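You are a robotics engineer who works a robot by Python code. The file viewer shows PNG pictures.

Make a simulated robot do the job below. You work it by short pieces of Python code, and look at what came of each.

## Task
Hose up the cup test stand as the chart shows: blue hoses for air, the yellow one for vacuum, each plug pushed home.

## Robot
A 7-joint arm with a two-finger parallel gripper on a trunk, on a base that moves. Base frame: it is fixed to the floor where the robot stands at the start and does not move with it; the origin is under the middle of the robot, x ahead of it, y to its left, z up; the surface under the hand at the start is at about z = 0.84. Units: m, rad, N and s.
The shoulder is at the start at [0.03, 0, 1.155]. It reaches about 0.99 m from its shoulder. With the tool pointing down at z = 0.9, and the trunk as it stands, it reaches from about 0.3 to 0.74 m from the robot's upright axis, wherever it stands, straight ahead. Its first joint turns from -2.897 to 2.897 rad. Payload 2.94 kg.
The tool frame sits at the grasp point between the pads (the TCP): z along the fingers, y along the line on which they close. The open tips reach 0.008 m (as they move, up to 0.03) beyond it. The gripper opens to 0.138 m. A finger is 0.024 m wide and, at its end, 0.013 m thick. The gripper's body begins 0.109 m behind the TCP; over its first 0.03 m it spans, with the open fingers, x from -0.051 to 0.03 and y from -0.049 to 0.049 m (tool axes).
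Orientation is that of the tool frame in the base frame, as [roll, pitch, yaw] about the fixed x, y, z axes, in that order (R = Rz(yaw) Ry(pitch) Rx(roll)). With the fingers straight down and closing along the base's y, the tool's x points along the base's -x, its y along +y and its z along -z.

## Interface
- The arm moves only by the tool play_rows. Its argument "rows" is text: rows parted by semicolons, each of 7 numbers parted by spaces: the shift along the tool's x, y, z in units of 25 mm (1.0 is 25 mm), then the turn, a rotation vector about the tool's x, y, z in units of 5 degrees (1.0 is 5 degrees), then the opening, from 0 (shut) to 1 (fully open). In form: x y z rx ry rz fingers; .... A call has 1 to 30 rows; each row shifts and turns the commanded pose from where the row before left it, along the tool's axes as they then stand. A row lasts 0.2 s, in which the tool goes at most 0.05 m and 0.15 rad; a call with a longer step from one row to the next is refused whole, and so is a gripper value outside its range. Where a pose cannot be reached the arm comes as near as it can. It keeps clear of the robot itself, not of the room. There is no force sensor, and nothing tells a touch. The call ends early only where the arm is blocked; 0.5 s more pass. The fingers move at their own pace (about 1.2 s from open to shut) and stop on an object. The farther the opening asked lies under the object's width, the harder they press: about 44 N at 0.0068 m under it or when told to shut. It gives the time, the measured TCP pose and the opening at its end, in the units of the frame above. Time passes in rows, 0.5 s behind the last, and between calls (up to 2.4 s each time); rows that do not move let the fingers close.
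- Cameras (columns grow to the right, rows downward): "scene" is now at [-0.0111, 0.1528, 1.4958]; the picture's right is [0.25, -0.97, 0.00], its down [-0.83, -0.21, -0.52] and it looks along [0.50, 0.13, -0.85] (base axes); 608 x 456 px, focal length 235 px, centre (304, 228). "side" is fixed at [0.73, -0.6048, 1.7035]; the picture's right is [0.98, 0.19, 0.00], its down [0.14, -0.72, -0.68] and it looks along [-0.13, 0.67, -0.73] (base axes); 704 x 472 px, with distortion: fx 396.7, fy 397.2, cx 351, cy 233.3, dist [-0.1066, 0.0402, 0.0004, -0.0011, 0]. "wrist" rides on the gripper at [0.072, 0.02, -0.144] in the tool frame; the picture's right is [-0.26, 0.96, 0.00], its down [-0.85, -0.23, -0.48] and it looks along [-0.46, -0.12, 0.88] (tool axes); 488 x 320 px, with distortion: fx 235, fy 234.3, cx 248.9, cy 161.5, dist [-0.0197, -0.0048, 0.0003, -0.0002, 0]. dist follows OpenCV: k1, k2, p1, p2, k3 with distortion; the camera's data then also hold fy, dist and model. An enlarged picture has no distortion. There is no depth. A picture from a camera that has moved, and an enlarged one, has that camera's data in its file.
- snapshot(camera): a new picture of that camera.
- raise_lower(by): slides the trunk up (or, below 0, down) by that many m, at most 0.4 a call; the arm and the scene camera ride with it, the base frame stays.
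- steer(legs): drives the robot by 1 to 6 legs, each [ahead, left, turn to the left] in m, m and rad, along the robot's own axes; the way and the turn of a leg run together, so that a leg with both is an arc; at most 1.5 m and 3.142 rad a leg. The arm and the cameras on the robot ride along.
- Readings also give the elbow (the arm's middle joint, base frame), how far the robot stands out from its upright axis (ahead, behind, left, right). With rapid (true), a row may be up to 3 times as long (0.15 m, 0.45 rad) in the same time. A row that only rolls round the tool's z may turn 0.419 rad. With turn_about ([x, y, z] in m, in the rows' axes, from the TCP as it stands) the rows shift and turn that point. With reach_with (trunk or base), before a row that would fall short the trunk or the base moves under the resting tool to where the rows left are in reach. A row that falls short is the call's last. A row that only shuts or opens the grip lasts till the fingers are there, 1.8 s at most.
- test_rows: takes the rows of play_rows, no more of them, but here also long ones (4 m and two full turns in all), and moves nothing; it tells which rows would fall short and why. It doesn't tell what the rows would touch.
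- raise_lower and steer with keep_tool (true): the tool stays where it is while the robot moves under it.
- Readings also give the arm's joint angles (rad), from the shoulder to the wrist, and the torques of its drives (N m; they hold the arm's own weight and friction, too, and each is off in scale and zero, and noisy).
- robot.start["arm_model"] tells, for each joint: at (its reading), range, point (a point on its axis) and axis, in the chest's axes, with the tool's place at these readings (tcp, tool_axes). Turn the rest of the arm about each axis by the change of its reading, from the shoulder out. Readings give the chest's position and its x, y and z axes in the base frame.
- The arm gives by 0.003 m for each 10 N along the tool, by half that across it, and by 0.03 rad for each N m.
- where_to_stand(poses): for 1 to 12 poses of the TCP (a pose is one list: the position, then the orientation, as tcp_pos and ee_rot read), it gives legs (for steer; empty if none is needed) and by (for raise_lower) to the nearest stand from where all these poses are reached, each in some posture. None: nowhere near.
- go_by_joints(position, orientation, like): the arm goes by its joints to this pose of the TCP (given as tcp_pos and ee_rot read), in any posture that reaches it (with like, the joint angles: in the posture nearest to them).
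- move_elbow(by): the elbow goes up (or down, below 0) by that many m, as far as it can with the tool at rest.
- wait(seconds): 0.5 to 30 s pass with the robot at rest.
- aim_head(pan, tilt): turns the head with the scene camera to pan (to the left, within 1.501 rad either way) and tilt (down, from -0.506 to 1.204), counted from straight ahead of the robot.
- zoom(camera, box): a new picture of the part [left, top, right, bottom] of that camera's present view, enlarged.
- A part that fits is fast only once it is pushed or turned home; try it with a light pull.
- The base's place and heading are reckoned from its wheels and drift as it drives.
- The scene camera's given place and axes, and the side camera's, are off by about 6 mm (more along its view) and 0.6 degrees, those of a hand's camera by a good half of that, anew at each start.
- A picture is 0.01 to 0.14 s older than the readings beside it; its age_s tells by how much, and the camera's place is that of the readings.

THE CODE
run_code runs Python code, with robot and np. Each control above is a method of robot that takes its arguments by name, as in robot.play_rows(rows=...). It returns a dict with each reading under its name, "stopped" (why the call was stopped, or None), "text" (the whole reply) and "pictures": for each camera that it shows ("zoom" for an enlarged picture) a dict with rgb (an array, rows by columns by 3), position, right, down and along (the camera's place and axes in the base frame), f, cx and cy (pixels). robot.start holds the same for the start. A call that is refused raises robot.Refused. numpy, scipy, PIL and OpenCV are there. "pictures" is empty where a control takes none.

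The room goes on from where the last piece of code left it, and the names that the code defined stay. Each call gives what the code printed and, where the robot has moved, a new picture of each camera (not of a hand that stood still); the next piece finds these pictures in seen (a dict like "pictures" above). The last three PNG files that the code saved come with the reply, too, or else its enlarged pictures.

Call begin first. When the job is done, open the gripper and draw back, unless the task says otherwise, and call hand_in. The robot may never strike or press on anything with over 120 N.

Request:
begin()

```text
The code runs in /workdir/runs/start0.
clock: 0.0
tcp_pos: [0.2722, 0.2252, 1.2055]
ee_rot: [-3.14, 0.001, 3.14]
gripper_width: 0.1381
joint angles: [-0.656, -0.147, 0.08, 1.922, 0.012, 1.367, 0.735]
joint torques: [1.89, -6.08, -0.09, -6.98, -0.02, -0.06, 0.05]
elbow: [0.0109, -0.0107, 1.5189]
trunk travel left (down, up): [-0.375, 0.079]
robot x, y, heading: [0.0021, -0.0008, 0.004]
stands out: [0.324, 0.283, 0.318, 0.283]
chest position: [0.0007, 0.0002, 1.155]
chest axes: [[1.0, 0.0, 0.0], [0.0, 1.0, 0.0], [0.0, 0.0, 1.0]]
head pan, tilt: [0.253, 1.025]
at 0 s; pictures: scene, wrist, side
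```

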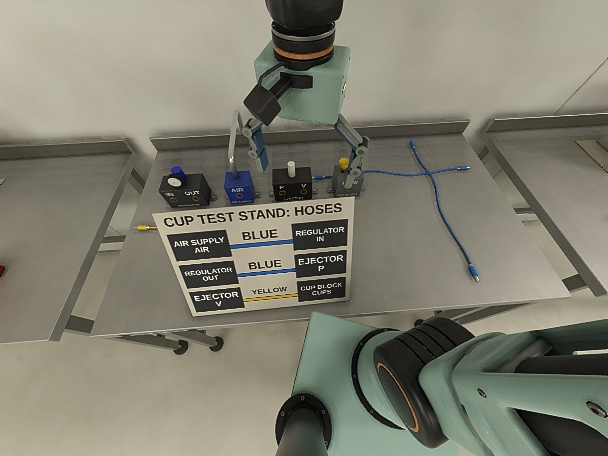

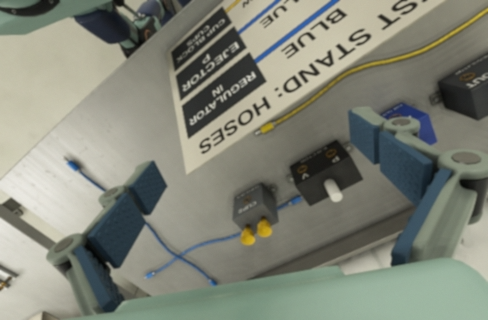

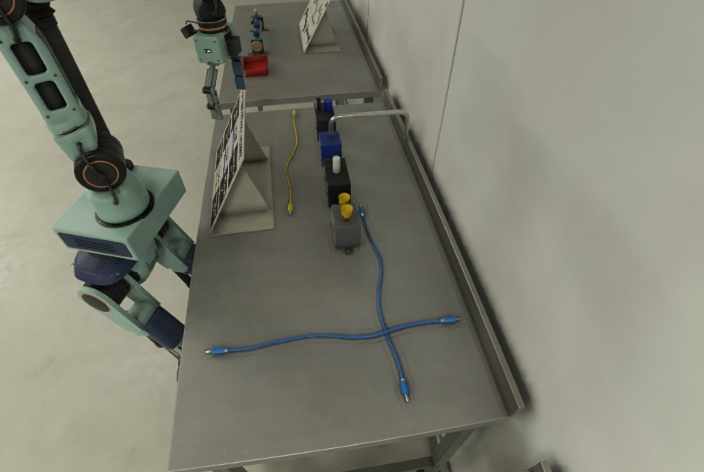

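```python
print(robot.start.keys())
print(robot.start['arm_model'])
for k,v in robot.start['pictures'].items():
    print(k,{a:b for a,b in v.items() if a!='rgb'})
from PIL import Image
def save(p,name):
    Image.fromarray(p['rgb']).save(name)
r=robot.zoom(camera='scene',box=[140,140,380,320]); save(r['pictures']['zoom'],'a.png')
print({a:b for a,b in r['pictures']['zoom'].items() if a!='rgb'}, r['pictures']['zoom']['rgb'].shape)
r=robot.zoom(camera='scene',box=[150,140,270,230]); save(r['pictures']['zoom'],'b.png')
r=robot.zoom(camera='scene',box=[260,140,380,230]); save(r['pictures']['zoom'],'c.png')
```

```text
dict_keys(['stopped', 'text', 'clock', 'tcp_pos', 'ee_rot', 'gripper_width', 'joint angles', 'joint torques', 'elbow', 'trunk travel left (down, up)', 'robot x, y, heading', 'stands out', 'chest position', 'chest axes', 'head pan, tilt', 'pictures', 'arm_model'])
{'at': [-0.65694, -0.14626, 0.08063, 1.92143, 0.01204, 1.36589, 0.73426], 'range': [[-2.86234, 2.86234], [-1.46608, 2.05949], [-2.56563, 2.56563], [0.03491, 2.56563], [-2.86234, 2.86234], [-2.00713, 2.00713], [-3.00197, 3.00197]], 'point': [[0.03, 0.0, -0.14], [0.03, 0.0, 0.0], [0.0175, -0.0096, 0.1068], [0.0135, -0.0093, 0.3611], [0.0998, 0.0692, 0.3718], [0.2728, 0.2253, 0.3234], [0.2728, 0.2253, 0.2534]], 'axis': [[0.0, 0.0, -1.0], [-0.6106, 0.7919, 0.0], [-0.1154, -0.089, 0.9893], [-0.6718, 0.7407, -0.0117], [0.7268, 0.656, -0.2035], [-0.67, 0.7424, 0.0], [0.0, 0.0001, -1.0]], 'slides': [False, False, False, False, False, False, False], 'tcp': [0.2728, 0.2253, 0.0514], 'tool_axes': [[-1.0, 0.0001, 0.0], [0.0001, 1.0, 0.0001], [0.0, 0.0001, -1.0]]}
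scene {'position': array([-0.0111,  0.1528,  1.4958]), 'right': array([ 0.2501, -0.9682,  0.    ]), 'down': array([-0.8272, -0.2136, -0.5196]), 'along': array([ 0.5031,  0.1299, -0.8544]), 'f': 234.8, 'cx': 304.0, 'cy': 228.0, 'age_s': 0.096}
wrist {'position': array([0.2006, 0.2449, 1.35  ]), 'right': array([ 2.606e-01,  9.654e-01, -8.000e-04]), 'down': array([ 0.8489, -0.2286,  0.4766]), 'along': array([ 0.46  , -0.125 , -0.8791]), 'f': 235.0, 'cx': 248.9, 'cy': 161.5, 'fy': 234.3, 'dist': array([-0.0197, -0.0048,  0.0003, -0.0002,  0.    ]), 'model': 'radial', 'age_s': 0.103}
side {'position': array([ 0.73  , -0.6048,  1.7035]), 'right': array([0.9825, 0.186 , 0.    ]), 'down': array([ 0.1366, -0.7216, -0.6787]), 'along': array([-0.1263,  0.6668, -0.7345]), 'f': 396.7, 'cx': 351.0, 'cy': 233.3, 'fy': 397.2, 'dist': array([-0.1066,  0.0402,  0.0004, -0.0011,  0.    ]), 'model': 'radial', 'age_s': 0.108}
{'position': array([-0.0111,  0.1528,  1.4958]), 'right': array([ 0.2501, -0.9682,  0.    ]), 'down': array([-0.8272, -0.2136, -0.5196]), 'along': array([ 0.5031,  0.1299, -0.8544]), 'f': 594.8, 'cx': 415.5, 'cy': 222.9, 'age_s': 0.096} (456, 608, 3)
at 0 s; pictures: a.png, b.png, c.png
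```

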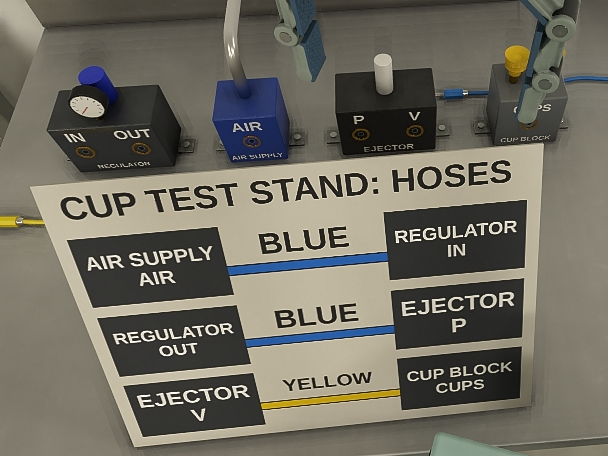

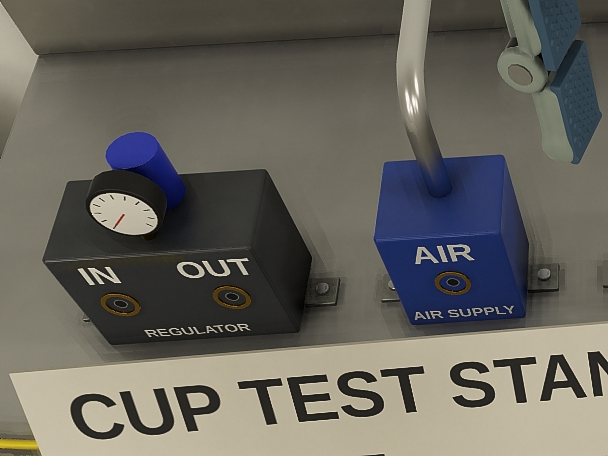

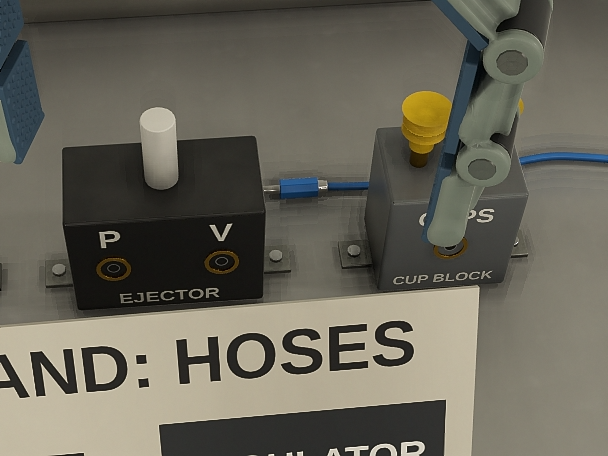

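```python
Z={}
def zoom(cam,box,name):
    r=robot.zoom(camera=cam,box=box); p=r['pictures']['zoom']; save(p,name+'.png'); Z[name]=p
    return p
zoom('side',[180,80,440,270],'s1')
zoom('side',[180,240,500,440],'s2')
zoom('scene',[360,120,520,300],'s3')
for k in Z: print(k,{a:b for a,b in Z[k].items() if a!='rgb'},Z[k]['rgb'].shape)
```

```text
s1 {'position': array([ 0.73  , -0.6048,  1.7035]), 'right': array([0.9825, 0.186 , 0.    ]), 'down': array([ 0.1366, -0.7216, -0.6787]), 'along': array([-0.1263,  0.6668, -0.7345]), 'f': 960.6, 'cx': 455.4, 'cy': 383.1, 'age_s': 0.108} (474, 704, 3)
s2 {'position': array([ 0.73  , -0.6048,  1.7035]), 'right': array([0.9825, 0.186 , 0.    ]), 'down': array([ 0.1366, -0.7216, -0.6787]), 'along': array([-0.1263,  0.6668, -0.7345]), 'f': 837.2, 'cx': 375.8, 'cy': 2.5, 'age_s': 0.108} (474, 704, 3)
s3 {'position': array([-0.0111,  0.1528,  1.4958]), 'right': array([ 0.2501, -0.9682,  0.    ]), 'down': array([-0.8272, -0.2136, -0.5196]), 'along': array([ 0.5031,  0.1299, -0.8544]), 'f': 594.8, 'cx': -40.5, 'cy': 273.6, 'age_s': 0.096} (456, 608, 3)
at 0 s; pictures: s1.png, s2.png, s3.png
```

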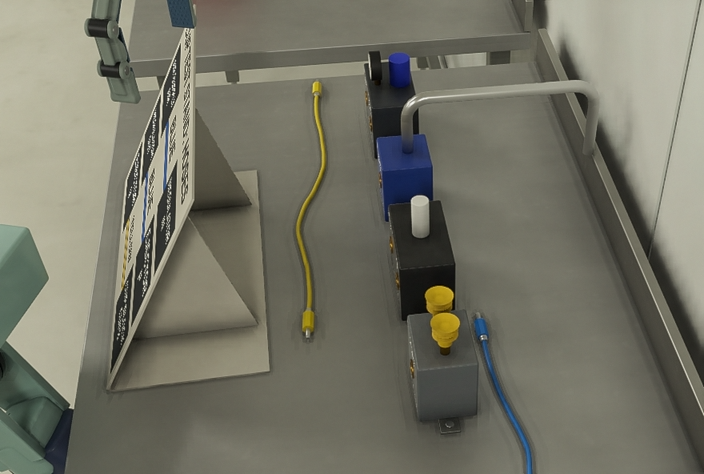

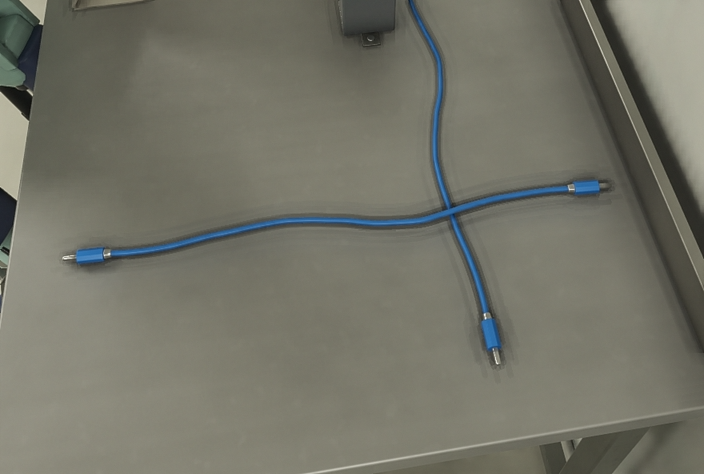

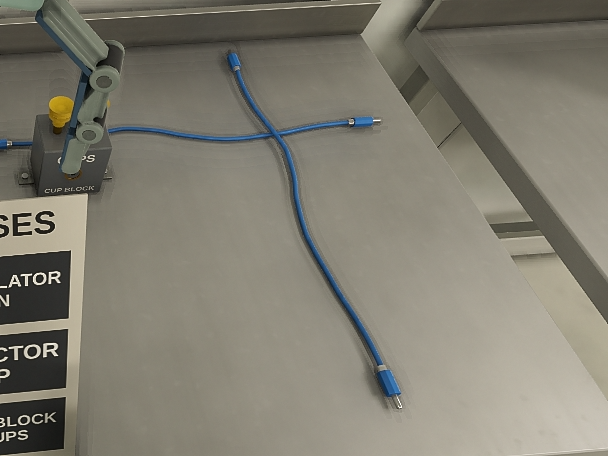

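```python
import cv2
from scipy.spatial.transform import Rotation as Rot
np.set_printoptions(precision=4,suppress=True,linewidth=150)
def ray(p,u,v):
    fx=p['f']; fy=p.get('fy',fx)
    if 'dist' in p and p['dist'] is not None:
        K=np.array([[fx,0,p['cx']],[0,fy,p['cy']],[0,0,1.]])
        xy=cv2.undistortPoints(np.array([[[u,v]]],float),K,np.array(p['dist'],float))[0,0]
    else: xy=[(u-p['cx'])/fx,(v-p['cy'])/fy]
    d=xy[0]*np.array(p['right'])+xy[1]*np.array(p['down'])+np.array(p['along'])
    return np.array(p['position'],float),d/np.linalg.norm(d)
def onz(p,u,v,z):
    o,d=ray(p,u,v); return o+d*(z-o[2])/d[2]
def onx(p,u,v,x):
    o,d=ray(p,u,v); return o+d*(x-o[0])/d[0]
def tri(*obs):
    A=np.zeros((3,3));b=np.zeros(3);R=[]
    for p,u,v in obs:
        o,d=ray(p,u,v);M=np.eye(3)-np.outer(d,d);A+=M;b+=M@o;R.append((o,M))
    X=np.linalg.solve(A,b)
    return X,np.array([np.linalg.norm(M@(X-o)) for o,M in R])
def proj(p,X):
    d=np.array(X)-p['position']; x=d@p['right']/(d@p['along']); y=d@p['down']/(d@p['along'])
    if 'dist' in p and p['dist'] is not None:
        k1,k2,p1,p2,k3=p['dist']; r2=x*x+y*y; s=1+k1*r2+k2*r2*r2+k3*r2**3
        x,y=x*s+2*p1*x*y+p2*(r2+2*x*x),y*s+p1*(r2+2*y*y)+2*p2*x*y
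    return np.array([p['cx']+p['f']*x,p['cy']+p.get('fy',p['f'])*y])
S0=robot.start['pictures']
print('blueA near plug',tri((Z['s2'],90,256),(Z['s3'],389,384)))
print('blueA far plug',tri((Z['s2'],587,187),(Z['s3'],234,61)))
print('blueB right plug',tri((Z['s2'],490,334),(Z['s3'],364,122)))
print('cross',tri((Z['s2'],451,211),(Z['s3'],276,133)))
zoom('scene',[140,140,380,320],'a');zoom('scene',[150,140,270,230],'b');zoom('scene',[260,140,380,230],'c')
print('blueB left plug',tri((Z['s1'],481,327),(Z['c'],299,187)))
print('white top',tri((Z['s1'],420,201),(Z['c'],158,119)))
print('blue knob top',tri((Z['s1'],399,58),(Z['b'],132,149)))
print('chart TR',tri((Z['s1'],194,200),(Z['a'],543,143)))
print('chart TL',tri((Z['s1'],193,28),(Z['a'],30,186)))
print('chart BR',tri((Z['s1'],108,389),(Z['a'],531,414)))
print('cupblk front top right',tri((Z['s1'],414,352),(Z['c'],527,198)))
print('cupblk front bot right',tri((Z['s1'],417,421),(Z['c'],506,283)))
for n,(u,v) in dict(y1=(317,88),y2=(308,321),base_r=(269,371),base_l=(257,171)).items(): print(n,onz(Z['s1'],u,v,0.845))
```

```text
blueA near plug (array([ 0.3485, -0.2577,  0.8529]), array([0.0016, 0.0016]))
blueA far plug (array([ 0.8729, -0.0761,  0.8535]), array([0.0047, 0.0047]))
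blueB right plug (array([ 0.7788, -0.2654,  0.8551]), array([0.0052, 0.0052]))
cross (array([ 0.7227, -0.1372,  0.8556]), array([0.0057, 0.0057]))
blueB left plug (array([0.5961, 0.2556, 0.8588]), array([0.0061, 0.0061]))
white top (array([0.5062, 0.3293, 0.9877]), array([0.005, 0.005]))
blue knob top (array([0.4016, 0.6654, 0.9831]), array([0.0075, 0.0075]))
chart TR (array([0.3185, 0.1303, 1.1111]), array([0.0023, 0.0023]))
chart TL (array([0.1718, 0.5133, 1.0998]), array([0.0085, 0.0085]))
chart BR (array([0.1728, 0.0766, 0.8525]), array([0.0053, 0.0053]))
cupblk front top right (array([0.542 , 0.1057, 0.9489]), array([0.0105, 0.0105]))
cupblk front bot right (array([0.5487, 0.0968, 0.8517]), array([0.0041, 0.0041]))
y1 [0.2243 0.8016 0.845 ]
y2 [0.3746 0.2466 0.845 ]
base_r [0.3531 0.1518 0.845 ]
base_l [0.2023 0.5519 0.845 ]
at 0 s; pictures: a.png, b.png, c.png
```

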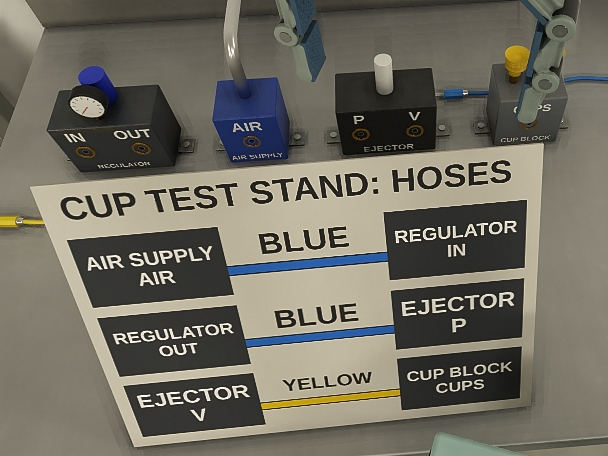

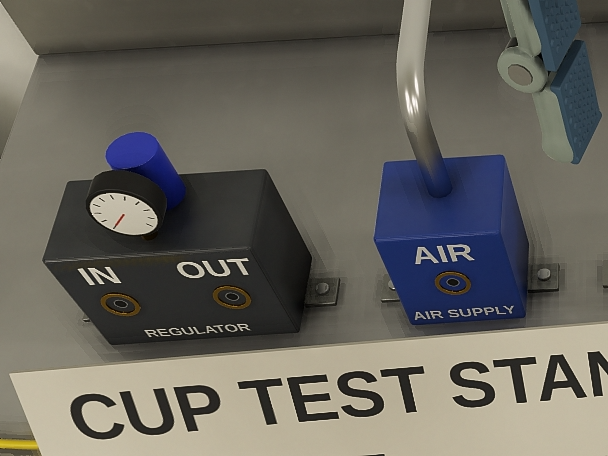

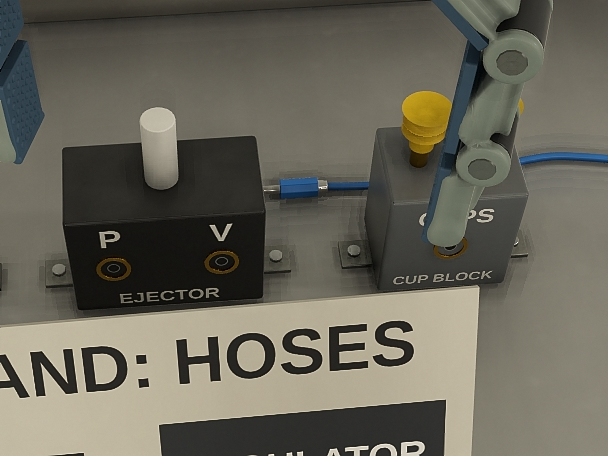

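```python
TH=np.radians(20.7)
def T2B(u,v,z): return np.array([u*np.cos(TH)-v*np.sin(TH),u*np.sin(TH)+v*np.cos(TH),z])
def B2T(p): return np.array([p[0]*np.cos(TH)+p[1]*np.sin(TH),-p[0]*np.sin(TH)+p[1]*np.cos(TH),p[2]])
D0=np.diag([-1.,1,-1])
def Rdown(psi,pitch=0,roll=0):
    # psi: heading (base) of tool -x; pitch>0 lifts tool -x (tip) direction upward
    return Rot.from_euler('z',psi).as_matrix()@Rot.from_euler('y',-pitch).as_matrix()@Rot.from_euler('x',roll).as_matrix()@D0
class St: pass
st=St(); st.r=robot.start; st.g=1.0
def upd(r):
    st.r=r; return r
def pose(r=None):
    r=r or st.r
    return np.array(r['tcp_pos'],float),Rot.from_euler('xyz',r['ee_rot']).as_matrix()
def mkrows(p0,R0,way,g0):
    rows=[];p,R,g=p0.copy(),R0.copy(),g0
    for (p1,R1,g1,step,astep) in way:
        p1=p if p1 is None else np.array(p1,float); R1=R if R1 is None else R1; g1=g if g1 is None else g1
        rv=Rot.from_matrix(R.T@R1).as_rotvec()
        n=max(1,int(np.ceil(np.linalg.norm(p1-p)/step-1e-9)),int(np.ceil(np.linalg.norm(rv)/astep-1e-9)))
        d=(p1-p)/n
        for i in range(n):
            rows.append(np.r_[R.T@d/0.025,rv/n/np.radians(5),g1])
            R=R@Rot.from_rotvec(rv/n).as_matrix()
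        p,R,g=p1,R1,g1
    return rows,p,R,g
def txt(rows): return '; '.join(' '.join('%.5f'%x for x in r) for r in rows)
def W(p=None,R=None,g=None,step=0.03,astep=0.12): return (p,R,g,step,astep)
def show(r=None):
    r=r or st.r; p,R=pose(r)
    tip=-R[:,0]
    print('t=%.1f'%r['clock'],'T',B2T(p),'psiT %.2f pitch %.2f roll %.2f'%(np.degrees(np.arctan2(tip[1],tip[0])-TH),np.degrees(np.arcsin(tip[2])),np.degrees(np.arcsin(R[2,1]))),'w',r['gripper_width'],'q',r['joint angles'],'elb',B2T(r['elbow']),'stop',r['stopped'])
def play(way,quiet=False,**kw):
    p0,R0=pose()
    rows,p,R,g=mkrows(p0,R0,way,st.g)
    for i in range(0,len(rows),30):
        r=upd(robot.play_rows(rows=txt(rows[i:i+30]),**kw)); st.g=rows[i:i+30][-1][6]
        if r['stopped']: print('STOPPED',r['text']); break
    if not quiet: show()
    return r
def test(way):
    p0,R0=pose(); rows,p,R,g=mkrows(p0,R0,[(a,b,c,1.0,1.0) for a,b,c,d,e in way],st.g)
    print(robot.test_rows(rows=txt(rows))['text'])
r=play([W(T2B(0.5,0.12,1.2),Rdown(TH),0.4)])
print(r['text']); print(r['pictures'].keys())
for uv in [(215,343),(180,347)]: print('caster',B2T(onz(S0['scene'],*uv,0.04)))
for uv in [(91,335),(570,296),(466,134),(157,149)]: print('table corner',B2T(onz(S0['scene'],*uv,0.845)))
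```

```text
t=1.9 T [0.5012 0.1196 1.2022] psiT 0.08 pitch -0.06 roll 0.02 w 0.055 q [-0.588, 0.302, 0.056, 1.41, -0.016, 1.431, 0.281] elb [0.1655 0.0236 1.4868] stop None
clock: 1.9
tcp_pos: [0.4266, 0.289, 1.2022]
ee_rot: [-3.142, -0.001, -2.779]
gripper_width: 0.055
joint angles: [-0.588, 0.302, 0.056, 1.41, -0.016, 1.431, 0.281]
joint torques: [1.2, -11.78, 0.33, -6.79, -0.08, -0.11, 0.1]
elbow: [0.1465, 0.0806, 1.4868]
joints allow a turn about the tool's z of: [2.793, -3.491]
trunk travel left (down, up): [-0.375, 0.079]
robot x, y, heading: [0.0021, -0.0008, 0.004]
stands out: [0.48, 0.283, 0.344, 0.283]
chest position: [0.0007, 0.0001, 1.155]
chest axes: [[1.0, 0.0, 0.0], [0.0, 1.0, 0.0], [0.0, 0.0, 1.0]]
head pan, tilt: [0.253, 1.025]
dict_keys([])
caster [0.2295 0.6271 0.04  ]
caster [0.2302 0.8184 0.04  ]
table corner [0.1795 0.6763 0.845 ]
table corner [ 0.1394 -0.6016  0.845 ]
table corner [ 0.8308 -0.6377  0.845 ]
table corner [0.8769 0.6591 0.845 ]
at 2 s; pictures: scene, wrist, side
```

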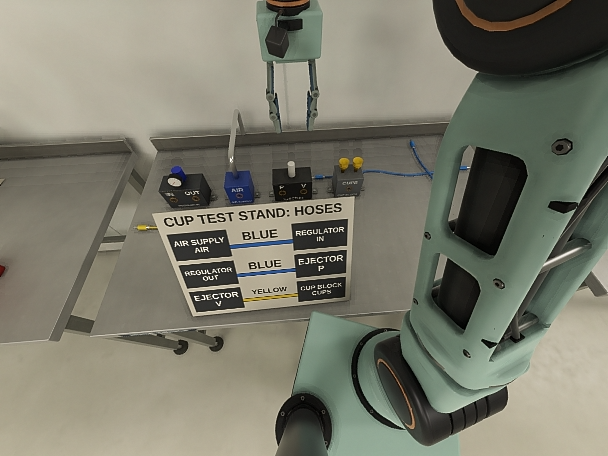

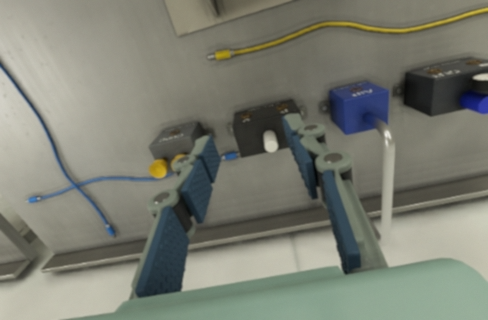

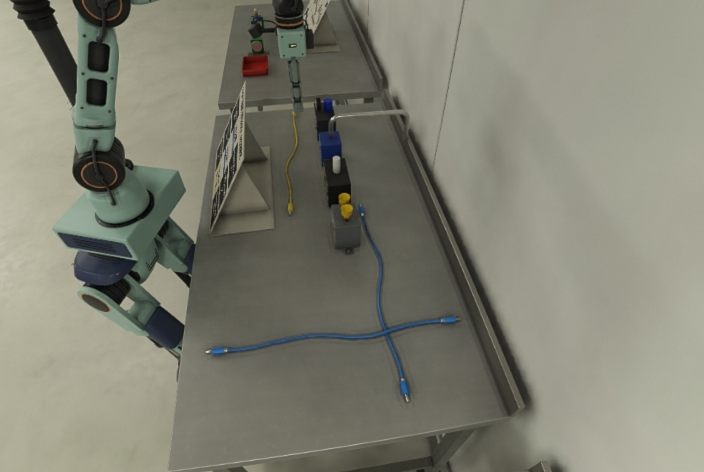

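```python
zoom('side',[220,0,360,120],'g1')
zoom('scene',[230,0,360,140],'g2')
p=zoom('wrist',[190,30,270,80],'g3')
print({a:b for a,b in p.items() if a!='rgb'},p['rgb'].shape)
P,R=pose()
print(proj(Z['g1'],P),proj(Z['g1'],P+R@[0.072,0.02,-0.144]),proj(Z['g1'],P+R@[0,0,0.03]))
print(proj(Z['g2'],P),proj(Z['g2'],P+R@[0.072,0.02,-0.144]),proj(Z['g2'],P+R@[0,0,0.03]))
```

```text
{'position': array([0.3523, 0.2822, 1.3459]), 'right': array([-0.0988,  0.9951, -0.0002]), 'down': array([0.8757, 0.087 , 0.4749]), 'along': array([ 0.4726,  0.0467, -0.88  ]), 'f': 1421.8, 'cx': 359.2, 'cy': 810.8, 'age_s': 0.083} (321, 488, 3)
[393.7319 389.9553] [252.6212 167.645 ] [397.7992 429.6333]
[298.2374 369.3699] [253.0515 157.5411] [299.9745 411.1629]
at 2 s; pictures: g1.png, g2.png, g3.png
```

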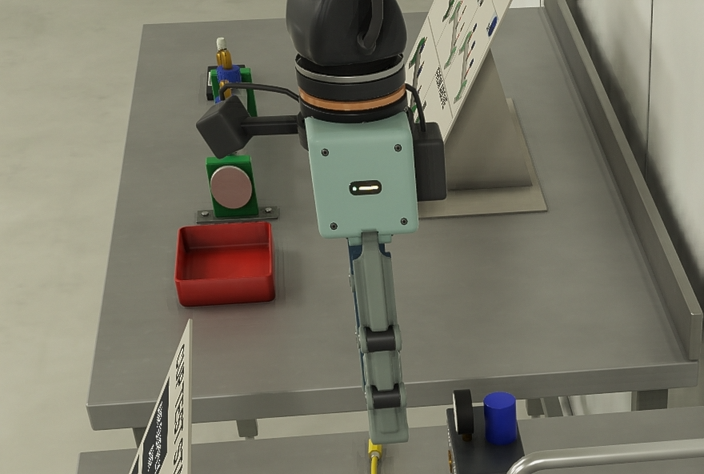

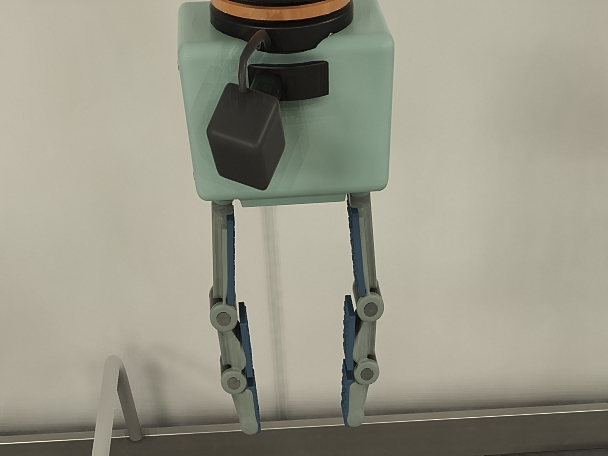

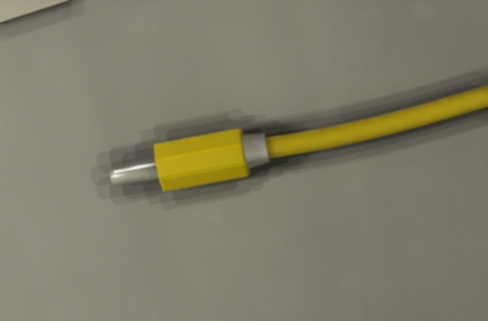

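```python
r=play([W(T2B(0.495,0.10,1.0),Rdown(TH),0.7)])
def wcam():
    return robot.snapshot(camera='wrist')['pictures']['wrist']
def zoomat(cam,X,half,name,p=None):
    p=p or robot.snapshot(camera=cam)['pictures'][cam]
    H,Wd=p['rgb'].shape[:2]
    u,v=proj(p,X); hh=half*H/Wd
    u=np.clip(u,half,Wd-half); v=np.clip(v,hh,H-hh)
    return zoom(cam,[float(u-half),float(v-hh),float(u+half),float(v+hh)],name)
zoomat('wrist',T2B(0.547,0.10,0.89),90,'w1')
zoom('side',[220,40,400,220],'g1')
```

```text
t=3.7 T [0.4919 0.0999 0.9963] psiT 0.08 pitch 0.06 roll 0.02 w 0.097 q [-0.555, 0.445, 0.051, 1.815, -0.028, 0.883, 0.257] elb [0.2107 0.0233 1.4679] stop None
at 4 s; pictures: scene, wrist, side, w1.png, g1.png
```

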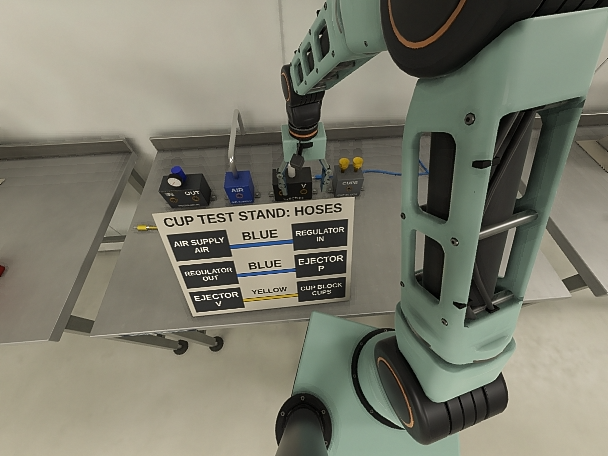

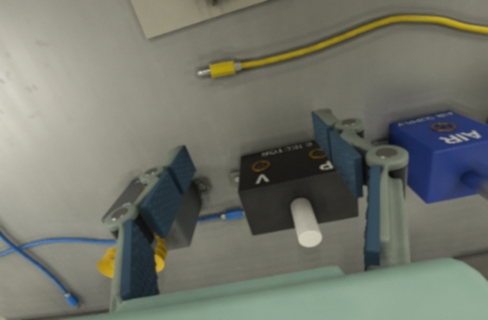

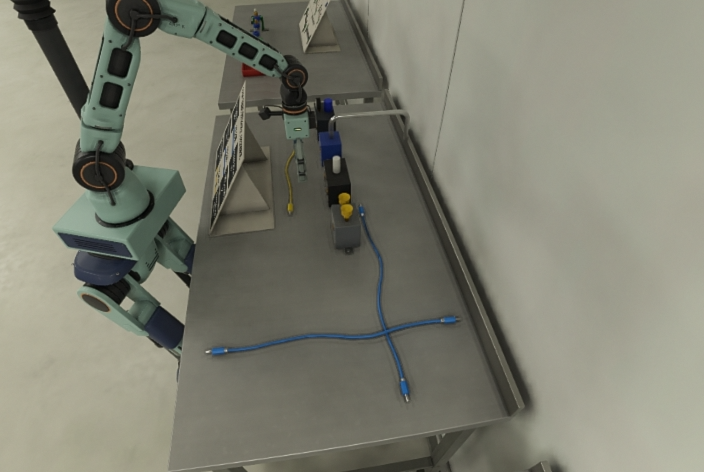

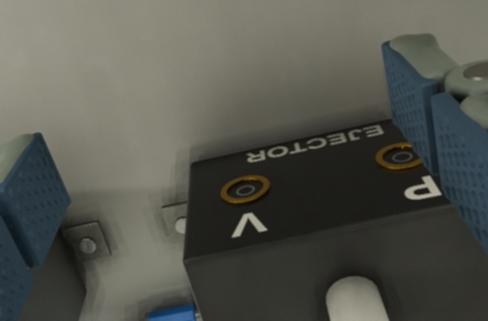

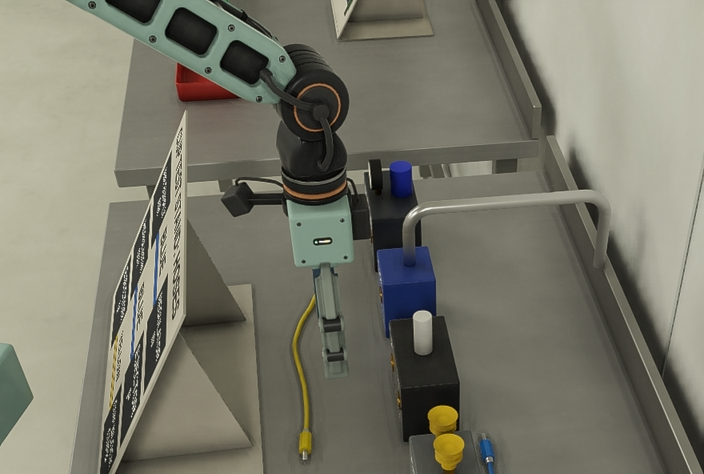

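```python
r=robot.snapshot(camera='wrist'); print(r.keys(), r['text'])
r=upd(robot.wait(seconds=0.5)); show()
r=upd(robot.play_rows(rows='0 0 0 0 0 0 0.7')); show()
r=upd(robot.play_rows(rows='0 0 0 0 0 0 0.7')); show()
p=wcam(); P,R=pose()
print(R.T@(p['position']-P), R.T@p['right'],R.T@p['down'],R.T@p['along'])
zoomat('wrist',onz(p,261,165,0.89),40,'w1',p)
print(Z['w1']['f'])
```

```text
dict_keys(['stopped', 'text', 'taken', 'pictures']) taken
t=4.2 T [0.4919 0.0998 0.9959] psiT 0.08 pitch 0.06 roll 0.02 w 0.097 q [-0.555, 0.445, 0.051, 1.815, -0.028, 0.881, 0.257] elb [0.2107 0.0233 1.4679] stop None
t=4.4 T [0.4919 0.0998 0.996 ] psiT 0.08 pitch 0.06 roll 0.02 w 0.097 q [-0.555, 0.445, 0.051, 1.815, -0.028, 0.881, 0.257] elb [0.2107 0.0233 1.4679] stop None
t=4.7 T [0.4919 0.0998 0.996 ] psiT 0.08 pitch 0.06 roll 0.02 w 0.097 q [-0.555, 0.445, 0.051, 1.815, -0.028, 0.881, 0.257] elb [0.2107 0.0233 1.4679] stop None
[ 0.0722  0.0205 -0.146 ] [-0.2623  0.965  -0.0001] [-0.8485 -0.2308 -0.4762] [-0.4595 -0.1248  0.8793]
1432.5
at 5 s; pictures: scene, wrist, side, w1.png
```

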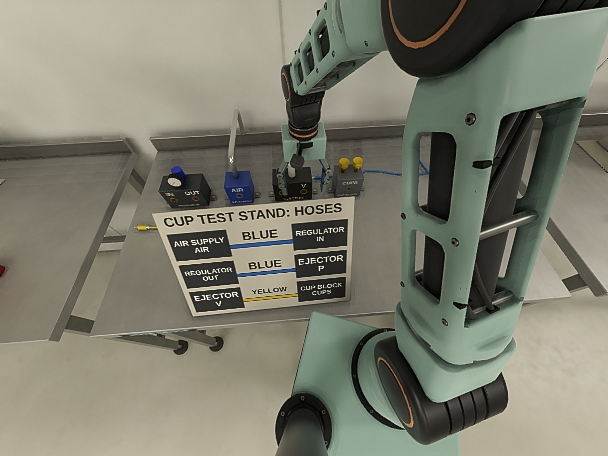

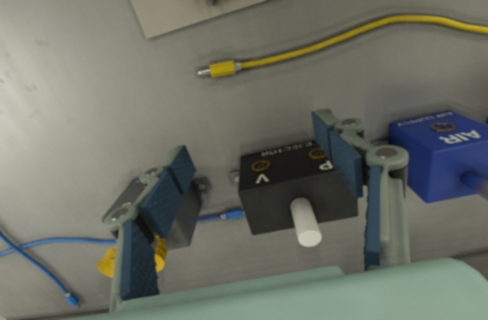

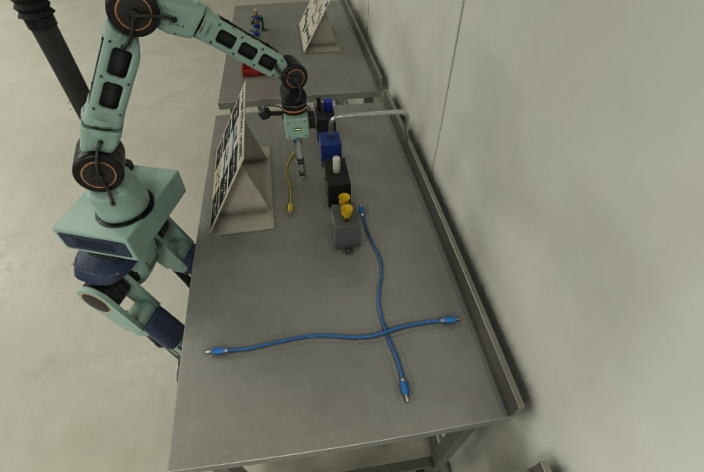

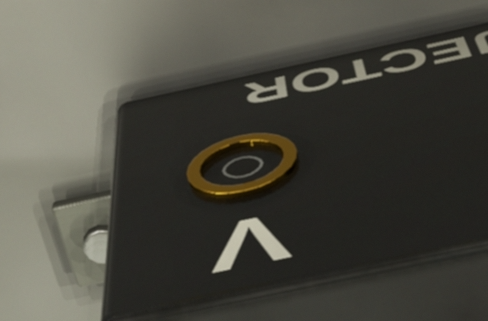

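```python
CAM_T=np.array([0.072,0.020,-0.144])
CAM_R=np.array([[-0.2623,0.965,0],[-0.8485,-0.2308,-0.4762],[-0.4595,-0.1248,0.8793]]).T
U_,_,V_=np.linalg.svd(CAM_R); CAM_R=U_@V_
def camR(p):
    M=np.array([p['right'],p['down'],p['along']]).T; a,_,b=np.linalg.svd(M); return a@b
def tcp_from_cam(p):
    R=camR(p)@CAM_R.T; return p['position']-R@CAM_T,R
st.cp,st.cR=tcp_from_cam(wcam()); st.cR=Rdown(TH)
print(B2T(st.cp))
def play(way,quiet=False,**kw):
    rows,p,R,g=mkrows(st.cp,st.cR,way,st.g)
    ok=True
    for i in range(0,len(rows),30):
        r=upd(robot.play_rows(rows=txt(rows[i:i+30]),**kw)); st.g=rows[i:i+30][-1][6]
        if r['stopped']: print('STOPPED',r['text']); ok=False; break
    if ok: st.cp,st.cR=p,R
    else: st.cp,st.cR=pose()
    if not quiet: show()
    if not ok: raise RuntimeError('stopped')
    return r
def test(way):
    rows,p,R,g=mkrows(st.cp,st.cR,[(a,b,c,1.0,1.0) for a,b,c,d,e in way],st.g)
    print(robot.test_rows(rows=txt(rows))['text'])
def find_ring(p,dbg=None):
    im=p['rgb']; hsv=cv2.cvtColor(im,cv2.COLOR_RGB2HSV)
    m=((hsv[...,0]>=12)&(hsv[...,0]<=24)&(hsv[...,1]>130)&(hsv[...,2]>55)).astype(np.uint8)
    m=cv2.morphologyEx(m,cv2.MORPH_CLOSE,np.ones((5,5),np.uint8))
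    cs,_=cv2.findContours(m,cv2.RETR_EXTERNAL,cv2.CHAIN_APPROX_NONE)
    H,Wd=m.shape
    cs=[c for c in cs if len(c)>60]
    if not cs: return None
    c=min(cs,key=lambda c:np.linalg.norm(c[:,0].mean(0)-[Wd/2,H/2]))
    e=cv2.fitEllipse(c)
    fill=cv2.contourArea(c)/(np.pi*e[1][0]*e[1][1]/4)
    inner=np.zeros_like(m); cv2.ellipse(inner,(e[0],(e[1][0]*0.70,e[1][1]*0.55),e[2]),1,-1)
    gmin=im.min(2).astype(float)
    gg=cv2.GaussianBlur(gmin,(0,0),0.8)
    vals=gg[inner>0]; th=(np.percentile(vals,30)+np.percentile(vals,97))/2
    ys,xs=np.nonzero((gg>th)&(inner>0))
    e2=cv2.fitEllipse(np.c_[xs,ys].astype(np.float32)) if len(xs)>10 else None
    if dbg is not None:
        d=im.copy(); cv2.ellipse(d,e,(0,255,0),1)
        if e2: cv2.ellipse(d,e2,(255,0,0),1)
        x,y=int(e[0][0]),int(e[0][1]); d=np.pad(d,((80,80),(80,80),(0,0)))
        dbg.append(d[y:y+160,x:x+160])
    return e,e2,fill
def sheet(ims,name,cols=6):
    h,w=ims[0].shape[:2]; rows=(len(ims)+cols-1)//cols
    S=np.zeros((rows*h,cols*w,3),np.uint8)
    for i,m in enumerate(ims): S[i//cols*h:i//cols*h+m.shape[0],i%cols*w:i%cols*w+m.shape[1]]=m
    Image.fromarray(S).save(name)
def zq(cam,X,half,p):
    H,Wd=p['rgb'].shape[:2]
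    if (np.array(X)-p['position'])@p['along']<0.02: return None
    u,v=proj(p,X); hh=half*H/Wd
    if not(10<u<Wd-10 and 10<v<H-10): return None
    u=np.clip(u,half,Wd-half); v=np.clip(v,hh,H-hh)
    return robot.zoom(camera=cam,box=[float(u-half),float(v-hh),float(u+half),float(v+hh)])['pictures']['zoom']
p=wcam()
def onu(p,a,b,u):
    o,d=ray(p,a,b); n=T2B(1,0,0); return o+d*(u-o@n)/(d@n)
for n,uv in dict(V=(261,165),P=(317,154),AIR=(443,126)).items(): print(n,B2T(onu(p,*uv,0.55)))
for n,(k,uv) in dict(V=('c',(221,262)),P=('c',(114,268)),AIR=('b',(452,282)),OUT=('b',(232,296)),IN=('b',(121,304)),CUPS=('c',(449,247))).items(): print(n,B2T(onu(Z[k],*uv,0.55)))
print('V',B2T(tri((p,261,165),(Z['c'],221,262))[0]),'AIR',B2T(tri((p,443,126),(Z['b'],452,282))[0]))
dbg=[]; print(find_ring(Z['w1'],dbg)); sheet(dbg,'d.png')
```

```text
[0.4917 0.1003 0.998 ]
V [0.55   0.0994 0.9083]
P [0.55   0.1621 0.9129]
AIR [0.55   0.292  0.9158]
V [0.55   0.0929 0.8909]
P [0.55   0.163  0.8939]
AIR [0.55   0.3035 0.8983]
OUT [0.55   0.4403 0.9026]
IN [0.55   0.5081 0.9038]
CUPS [ 0.55   -0.0601  0.8866]
V [0.5798 0.0922 0.8551] AIR [0.5602 0.3072 0.8916]
(((241.08950805664062, 164.00648498535156), (54.907840728759766, 112.07559967041016), 74.98902130126953), ((242.2300567626953, 166.55801391601562), (18.67530059814453, 38.50574493408203), 75.81436920166016), 0.9986124877089917)
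at 5 s; pictures: d.png
```

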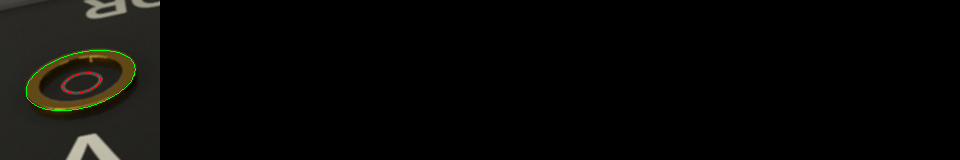

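```python
PORT={n:T2B(0.555,v,0.895) for n,v in dict(V=0.097,P=0.163,AIR=0.298,OUT=0.44,IN=0.51,CUPS=-0.06).items()}
OBS=[];LOG=[];dbg=[]
def strip(p): return {a:b for a,b in p.items() if a!='rgb'}
def observe(names=None,store=OBS):
    p=wcam(); LOG.append((st.cp.copy(),st.cR.copy(),st.r,strip(p)))
    for n in (names or PORT):
        z=zq('wrist',PORT[n],40,p)
        if z is None: continue
        d=[]
        try: f=find_ring(z,d)
        except Exception as e: f=None
        if f is None or f[1] is None: continue
        e,e2,fill=f
        if fill<0.97 or np.hypot(e[0][0]-e2[0][0],e[0][1]-e2[0][1])>0.08*e[1][1] or not 0.3<e2[1][1]/e[1][1]<0.4: continue
        cv2.putText(d[0],'%d %s %d'%(len(store),n,len(LOG)-1),(2,14),0,0.5,(255,255,255))
        dbg.append(d[0]); store.append(dict(n=n,i=len(LOG)-1,cam=strip(z),e=e,e2=e2))
rad=np.radians
for (u,v,z,ps,pi,ro) in [(0.49,0.13,0.96,0,0,0),(0.49,0.24,0.96,0,0,0),(0.49,0.24,0.98,-40,0,0),(0.49,0.2,0.98,-75,0,0),(0.49,0.03,0.96,0,0,0),(0.49,0.02,0.98,75,0,0),(0.48,-0.11,0.96,40,0,0),(0.48,-0.13,0.96,0,20,0),(0.48,-0.13,0.96,25,25,0)]:
    play([W(T2B(u,v,z),Rdown(TH+rad(ps),rad(pi),rad(ro)),0.0)])
    observe()
sheet(dbg,'d.png',7)
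for cp,cR,r,p in LOG:
    a,Ra=tcp_from_cam(p); b,Rb=pose(r)
    print((a-cp)*1000,(b-cp)*1000,Rot.from_matrix(Ra@cR.T).as_rotvec()*1000,Rot.from_matrix(Rb@cR.T).as_rotvec()*1000)
```

```text
t=5.7 T [0.4913 0.1316 0.9605] psiT 0.08 pitch -0.06 roll 0.32 w 0.0001 q [-0.609, 0.518, 0.061, 1.819, -0.035, 0.806, 0.323] elb [0.2256 0.0414 1.4512] stop None
t=6.9 T [0.4914 0.2407 0.9616] psiT 0.08 pitch -0.06 roll 0.21 w 0.0001 q [-0.799, 0.613, 0.077, 1.648, -0.052, 0.883, 0.532] elb [0.2371 0.0896 1.4292] stop None
t=8.4 T [0.4926 0.2405 0.9808] psiT -40.04 pitch -0.11 roll 0.21 w 0.0001 q [-0.915, 0.586, -0.082, 1.634, 0.061, 0.923, 1.147] elb [0.2223 0.1065 1.4354] stop None
t=9.9 T [0.4936 0.2016 0.9809] psiT -74.94 pitch 0.17 roll 0.21 w 0.0001 q [-0.962, 0.555, -0.229, 1.702, 0.152, 0.899, 1.618] elb [0.2117 0.1055 1.4416] stop None
t=12.5 T [0.494  0.032  0.9616] psiT 0.25 pitch 0.17 roll 0.26 w 0.0001 q [-0.445, 0.482, 0.005, 1.881, 0.002, 0.777, 0.08] elb [0.2253 0.0047 1.4596] stop None
t=15.0 T [0.4929 0.0218 0.9811] psiT 75.30 pitch 0.11 roll 0.09 w 0.0001 q [-0.18, 0.463, 0.309, 1.873, -0.182, 0.834, -1.094] elb [ 0.216  -0.0349  1.4639] stop None
t=16.7 T [ 0.4819 -0.1084  0.9603] psiT 40.35 pitch 0.11 roll 0.21 w 0.0001 q [-0.035, 0.485, 0.138, 1.89, -0.084, 0.773, -0.846] elb [ 0.216  -0.0666  1.4595] stop None
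t=18.4 T [ 0.4829 -0.13    0.9604] psiT 0.08 pitch 20.11 roll 0.30 w 0.0001 q [0.08, 0.344, 0.133, 2.192, 0.255, 0.286, -0.559] elb [ 0.1679 -0.0721  1.4833] stop None
t=19.7 T [ 0.4827 -0.1275  0.9609] psiT 24.83 pitch 24.98 roll 0.24 w 0.0001 q [0.562, 0.433, 0.552, 2.168, 0.344, 0.335, -1.19] elb [ 0.1504 -0.1378  1.4702] stop None
[-0.6823  1.1185  1.7314] [0.6842 1.9896 0.5   ] [3.4627 3.9542 2.5433] [4.8762 2.9155 1.3067]
[ 0.5986 -0.2815  3.2745] [1.0664 1.1908 1.6   ] [2.8141 4.6618 2.4399] [3.0058 2.2073 1.3077]
[1.1613 1.1988 0.1105] [2.2664 1.3908 0.8   ] [ 3.6319  2.2133 -0.6937] [ 4.052   0.6987 -0.7477]
[1.7115 2.4216 1.2357] [2.8274 2.8085 0.9   ] [ 0.8162 -3.5633  1.3946] [-0.3372 -4.6683  1.1265]
[2.4108 2.6378 1.2261] [3.0367 3.234  1.6   ] [3.7135 1.3587 7.1018] [ 5.3591 -1.1714  4.3164]
[3.1014 2.1349 0.1378] [2.1019 2.6884 1.1   ] [0.9448 2.5818 6.4938] [1.8272 1.7883 5.3141]
[1.67   2.499  0.0468] [1.2046 2.1309 0.3   ] [5.6594 1.0701 4.811 ] [3.4957 2.1651 6.1814]
[ 3.6062  1.1874 -0.6946] [2.7351 1.0398 0.4   ] [ 6.2182 -0.4399  4.678 ] [5.598  0.0514 3.2274]
[ 3.1785  1.7079 -0.5506] [1.6351 3.3398 0.9   ] [ 0.675  4.131 -0.862] [ 2.6743  3.2073 -1.0826]
at 20 s; pictures: scene, wrist, side, d.png
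```

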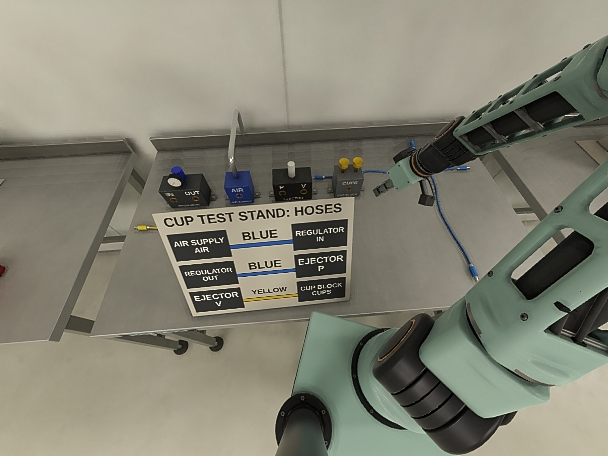

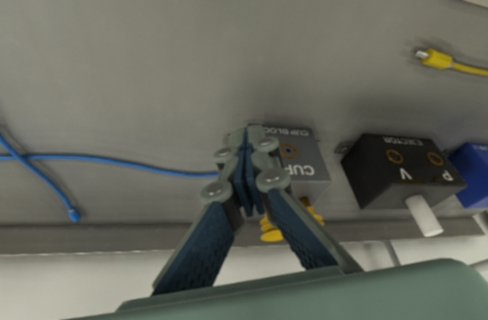

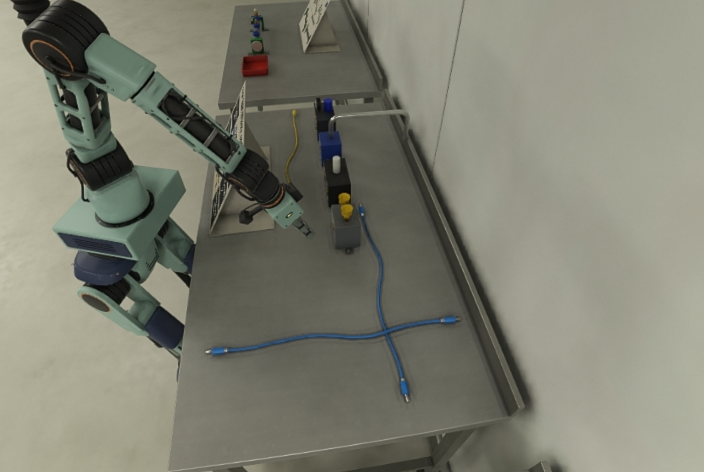

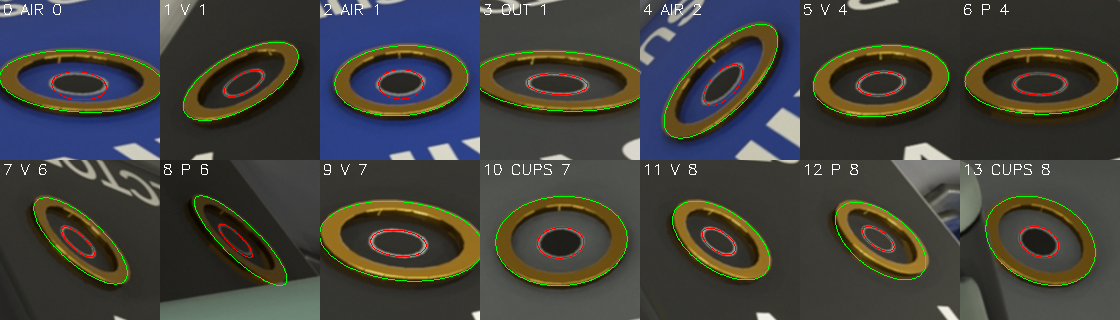

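```python
from scipy.optimize import least_squares
AM=robot.start['arm_model']
def fk(r):
    q=np.array(r['joint angles']); p=np.array(AM['tcp'],float); R=np.array(AM['tool_axes'],float).T
    for i in range(6,-1,-1):
        a=np.array(AM['axis'][i]); a=a/np.linalg.norm(a); c=np.array(AM['point'][i]); Q=Rot.from_rotvec(a*(q[i]-AM['at'][i])).as_matrix()
        p=c+Q@(p-c); R=Q@R
    C=np.array(r['chest axes']).T
    return np.array(r['chest position'])+C@p,C@R
for cp,cR,r,p in LOG:
    a,Ra=fk(r); b,Rb=pose(r); print((a-b)*1000,Rot.from_matrix(Ra@Rb.T).as_rotvec()*1000)
def avgpose(r,p):
    a,Ra=tcp_from_cam(p); b,Rb=pose(r)
    return (a+b)/2,Rot.from_matrix(np.array([Ra,Rb])).mean().as_matrix()
names=['CUPS','V','P','AIR','OUT']
def ring_model(c,n,rr,Cp,CR,cam):
    t=np.linspace(0,2*np.pi,24,endpoint=False); e1=np.cross([0,0,1.],n); e2=np.array([0,0,1.])
    X=c+rr*(np.outer(np.cos(t),e1)+np.outer(np.sin(t),e2)); Y=(X-Cp)@CR
    return np.c_[cam['cx']+cam['f']*Y[:,0]/Y[:,2],cam['cy']+cam['f']*Y[:,1]/Y[:,2]]
def ell_res(pts,e):
    (x,y),(a,b),an=e; an=np.radians(an); d=pts-[x,y]
    q=np.c_[d@[np.cos(an),np.sin(an)],d@[-np.sin(an),np.cos(an)]]/[a/2,b/2]
    rho=np.linalg.norm(q,axis=1); gr=np.linalg.norm(q/[a/2,b/2],axis=1)/rho
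    return (rho-1)/gr
def res(x,ret=False):
    dt,dr=x[:3],x[3:6]; th,u0,z0,rr=x[6:10]; vs=dict(zip(names,x[10:15])); du=dict(zip(names,x[15:20])); dz=dict(zip(names,x[20:25])); N=x[25:].reshape(-1,6)
    out=[dt/0.003,dr/0.006,x[15:20]/0.004,x[20:25]/0.002,(N[:,:3]/0.0005).ravel(),(N[:,3:]/0.001).ravel()]
    n=np.array([np.cos(th),np.sin(th),0]); vv=np.array([-np.sin(th),np.cos(th),0]); rs=[]
    for o in OBS:
        cp,cR,r,p=LOG[o['i']]; P,R=AP[o['i']]
        P=P+N[o['i'],:3]; R=Rot.from_rotvec(N[o['i'],3:]).as_matrix()@R
        Cp=P+R@(CAM_T+dt); CR=R@CAM_R@Rot.from_rotvec(dr).as_matrix()
        c=n*(u0+du[o['n']])+vv*vs[o['n']]+[0,0,z0+dz[o['n']]]
        e=ell_res(ring_model(c,n,rr,Cp,CR,o['cam']),o['e']); rs.append(e.std()); out.append(e/3.0)
    return rs if ret else np.concatenate(out)
AP=[avgpose(l[2],l[3]) for l in LOG]
x0=np.r_[np.zeros(6),TH,0.555,0.895,0.011,[-0.06,0.097,0.163,0.298,0.44],np.zeros(10),np.zeros(6*len(LOG))]
sol=least_squares(res,x0,x_scale=1e-3); x=sol.x
cov=np.linalg.inv(sol.jac.T@sol.jac); sd=np.sqrt(np.diag(cov))
print('dt',x[:3]*1e3,sd[:3]*1e3,'dr',x[3:6]*1e3,sd[3:6]*1e3); print('th',np.degrees(x[6]),np.degrees(sd[6]),x[7:10],sd[7:10]); print(x[10:15],x[15:20]*1e3,x[20:25]*1e3); print(np.array(res(x,True))); print(x[25:].reshape(-1,6)*1e3)
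```

```text
[-0.1861 -0.1904  0.6463] [-1.0317  0.3873  0.5914]
[ 0.7011 -0.729   0.4234] [-0.3755  1.1691  0.3842]
[ 0.2325 -0.5484 -0.4302] [-1.0629  1.1378  0.3393]
[ 0.3126 -0.2599 -0.0119] [1.5251 1.7695 0.2217]
[ 0.9651 -0.5607 -0.3456] [-1.0835  1.4541  2.3267]
[ 0.5488 -0.1942 -0.7756] [-0.4121  0.0192 -0.2856]
[ 1.4503  0.9113 -1.2016] [ 1.7311 -0.5794 -2.1782]
[ 0.2697  0.3554 -0.4985] [0.6562 0.6447 0.1791]
[ 1.7669 -0.6324 -1.0022] [-1.2668 -0.0792 -0.2977]
dt [-5.7029  5.4939 -1.9127] [1.2834 1.1422 1.6692] dr [ 30.5864 -26.3344  -2.6686] [3.0875 3.1402 2.1494]
th 17.648698683091453 0.33531774013560217 [0.5539 0.8748 0.0112] [0.0023 0.0021 0.0001]
[-0.0271  0.1254  0.1978  0.3461  0.5102] [ 3.4637  0.3273 -1.0197 -1.6935 -1.0271] [  8.5218   6.709    4.8176  -0.385  -19.6615]
[ 0.9196  1.4026  0.9495 17.2784 19.284   1.3314  1.2862  1.4762  1.4403  1.2503  0.798   2.3525  2.8591  1.2023]
[[-0.2915 -1.1959 -1.518  -1.5618 -0.0701 -0.0025]
 [-2.0321  0.7401 -0.2992  1.1478  2.3572  1.7174]
 [ 1.7283  0.4276  2.3516  0.2275  1.5311 -0.4222]
 [ 0.      0.      0.     -0.      0.      0.    ]
 [ 0.6111 -1.7773 -1.5609 -1.0349 -0.466  -1.1903]
 [-0.     -0.     -0.      0.     -0.     -0.    ]
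 [ 0.6376  1.2677  1.4041  1.9788 -0.3451 -1.3013]
 [-0.7259  0.0554 -0.8761 -0.9451 -0.1522  0.8411]
 [ 0.0731  0.4814  0.4987  1.0091 -0.3023 -0.0462]]
at 20 s; pictures: none, as the robot has not moved
```

```python
for n in names:
    ob=[(o['cam'],*o['e'][0]) for o in OBS if o['n']==n]
    if len(ob)>1:
        X,e=tri(*ob); print(n,B2T(X),e*1e3)
for o in OBS: print(o['n'],o['i'],B2T(onu(o['cam'],*o['e'][0],0.555)),o['cam']['f'],np.round(o['e'][0]),np.round(o['e'][1]))
```

```text
CUPS [ 0.56   -0.0566  0.8844] [0.6333 0.6333]
V [0.5613 0.0966 0.8872] [1.603  0.4655 0.8483 0.644  1.3875]
P [0.5623 0.1693 0.8874] [0.1928 1.0092 0.8378]
AIR [0.5675 0.3127 0.8885] [0.665  1.2216 0.853 ]
AIR 0 [0.555  0.3    0.9059] 1363.5 [299. 186.] [ 61. 163.]
V 1 [0.555  0.1046 0.8996] 1409.7 [273. 167.] [ 54. 128.]
AIR 1 [0.555  0.307  0.9072] 1423.3 [318. 184.] [ 70. 133.]
OUT 1 [0.555  0.4353 0.9118] 1338.9 [370. 208.] [ 59. 175.]
AIR 2 [0.555  0.3122 0.9141] 1414.2 [352. 119.] [ 61. 149.]
V 4 [0.555 0.095 0.897] 1421.8 [234. 169.] [ 70. 136.]
P 4 [0.555  0.163  0.8985] 1390.6 [253. 170.] [ 66. 153.]
V 6 [0.555  0.0878 0.8961] 1390.6 [209. 149.] [ 45. 119.]
P 6 [0.555  0.1548 0.8986] 1356.6 [222. 161.] [ 35. 124.]
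V 7 [0.555  0.0891 0.893 ] 1328.1 [357. 166.] [ 79. 164.]
CUPS 7 [ 0.555  -0.0583  0.8899] 1420.3 [244. 140.] [ 89. 132.]
V 8 [0.555  0.0893 0.8909] 1386.2 [203. 145.] [ 59. 110.]
P 8 [0.555  0.1565 0.8931] 1353.8 [213. 154.] [ 56. 105.]
CUPS 8 [ 0.555  -0.059   0.8879] 1427.9 [240. 132.] [ 82. 115.]
at 20 s; pictures: none, as the robot has not moved
```

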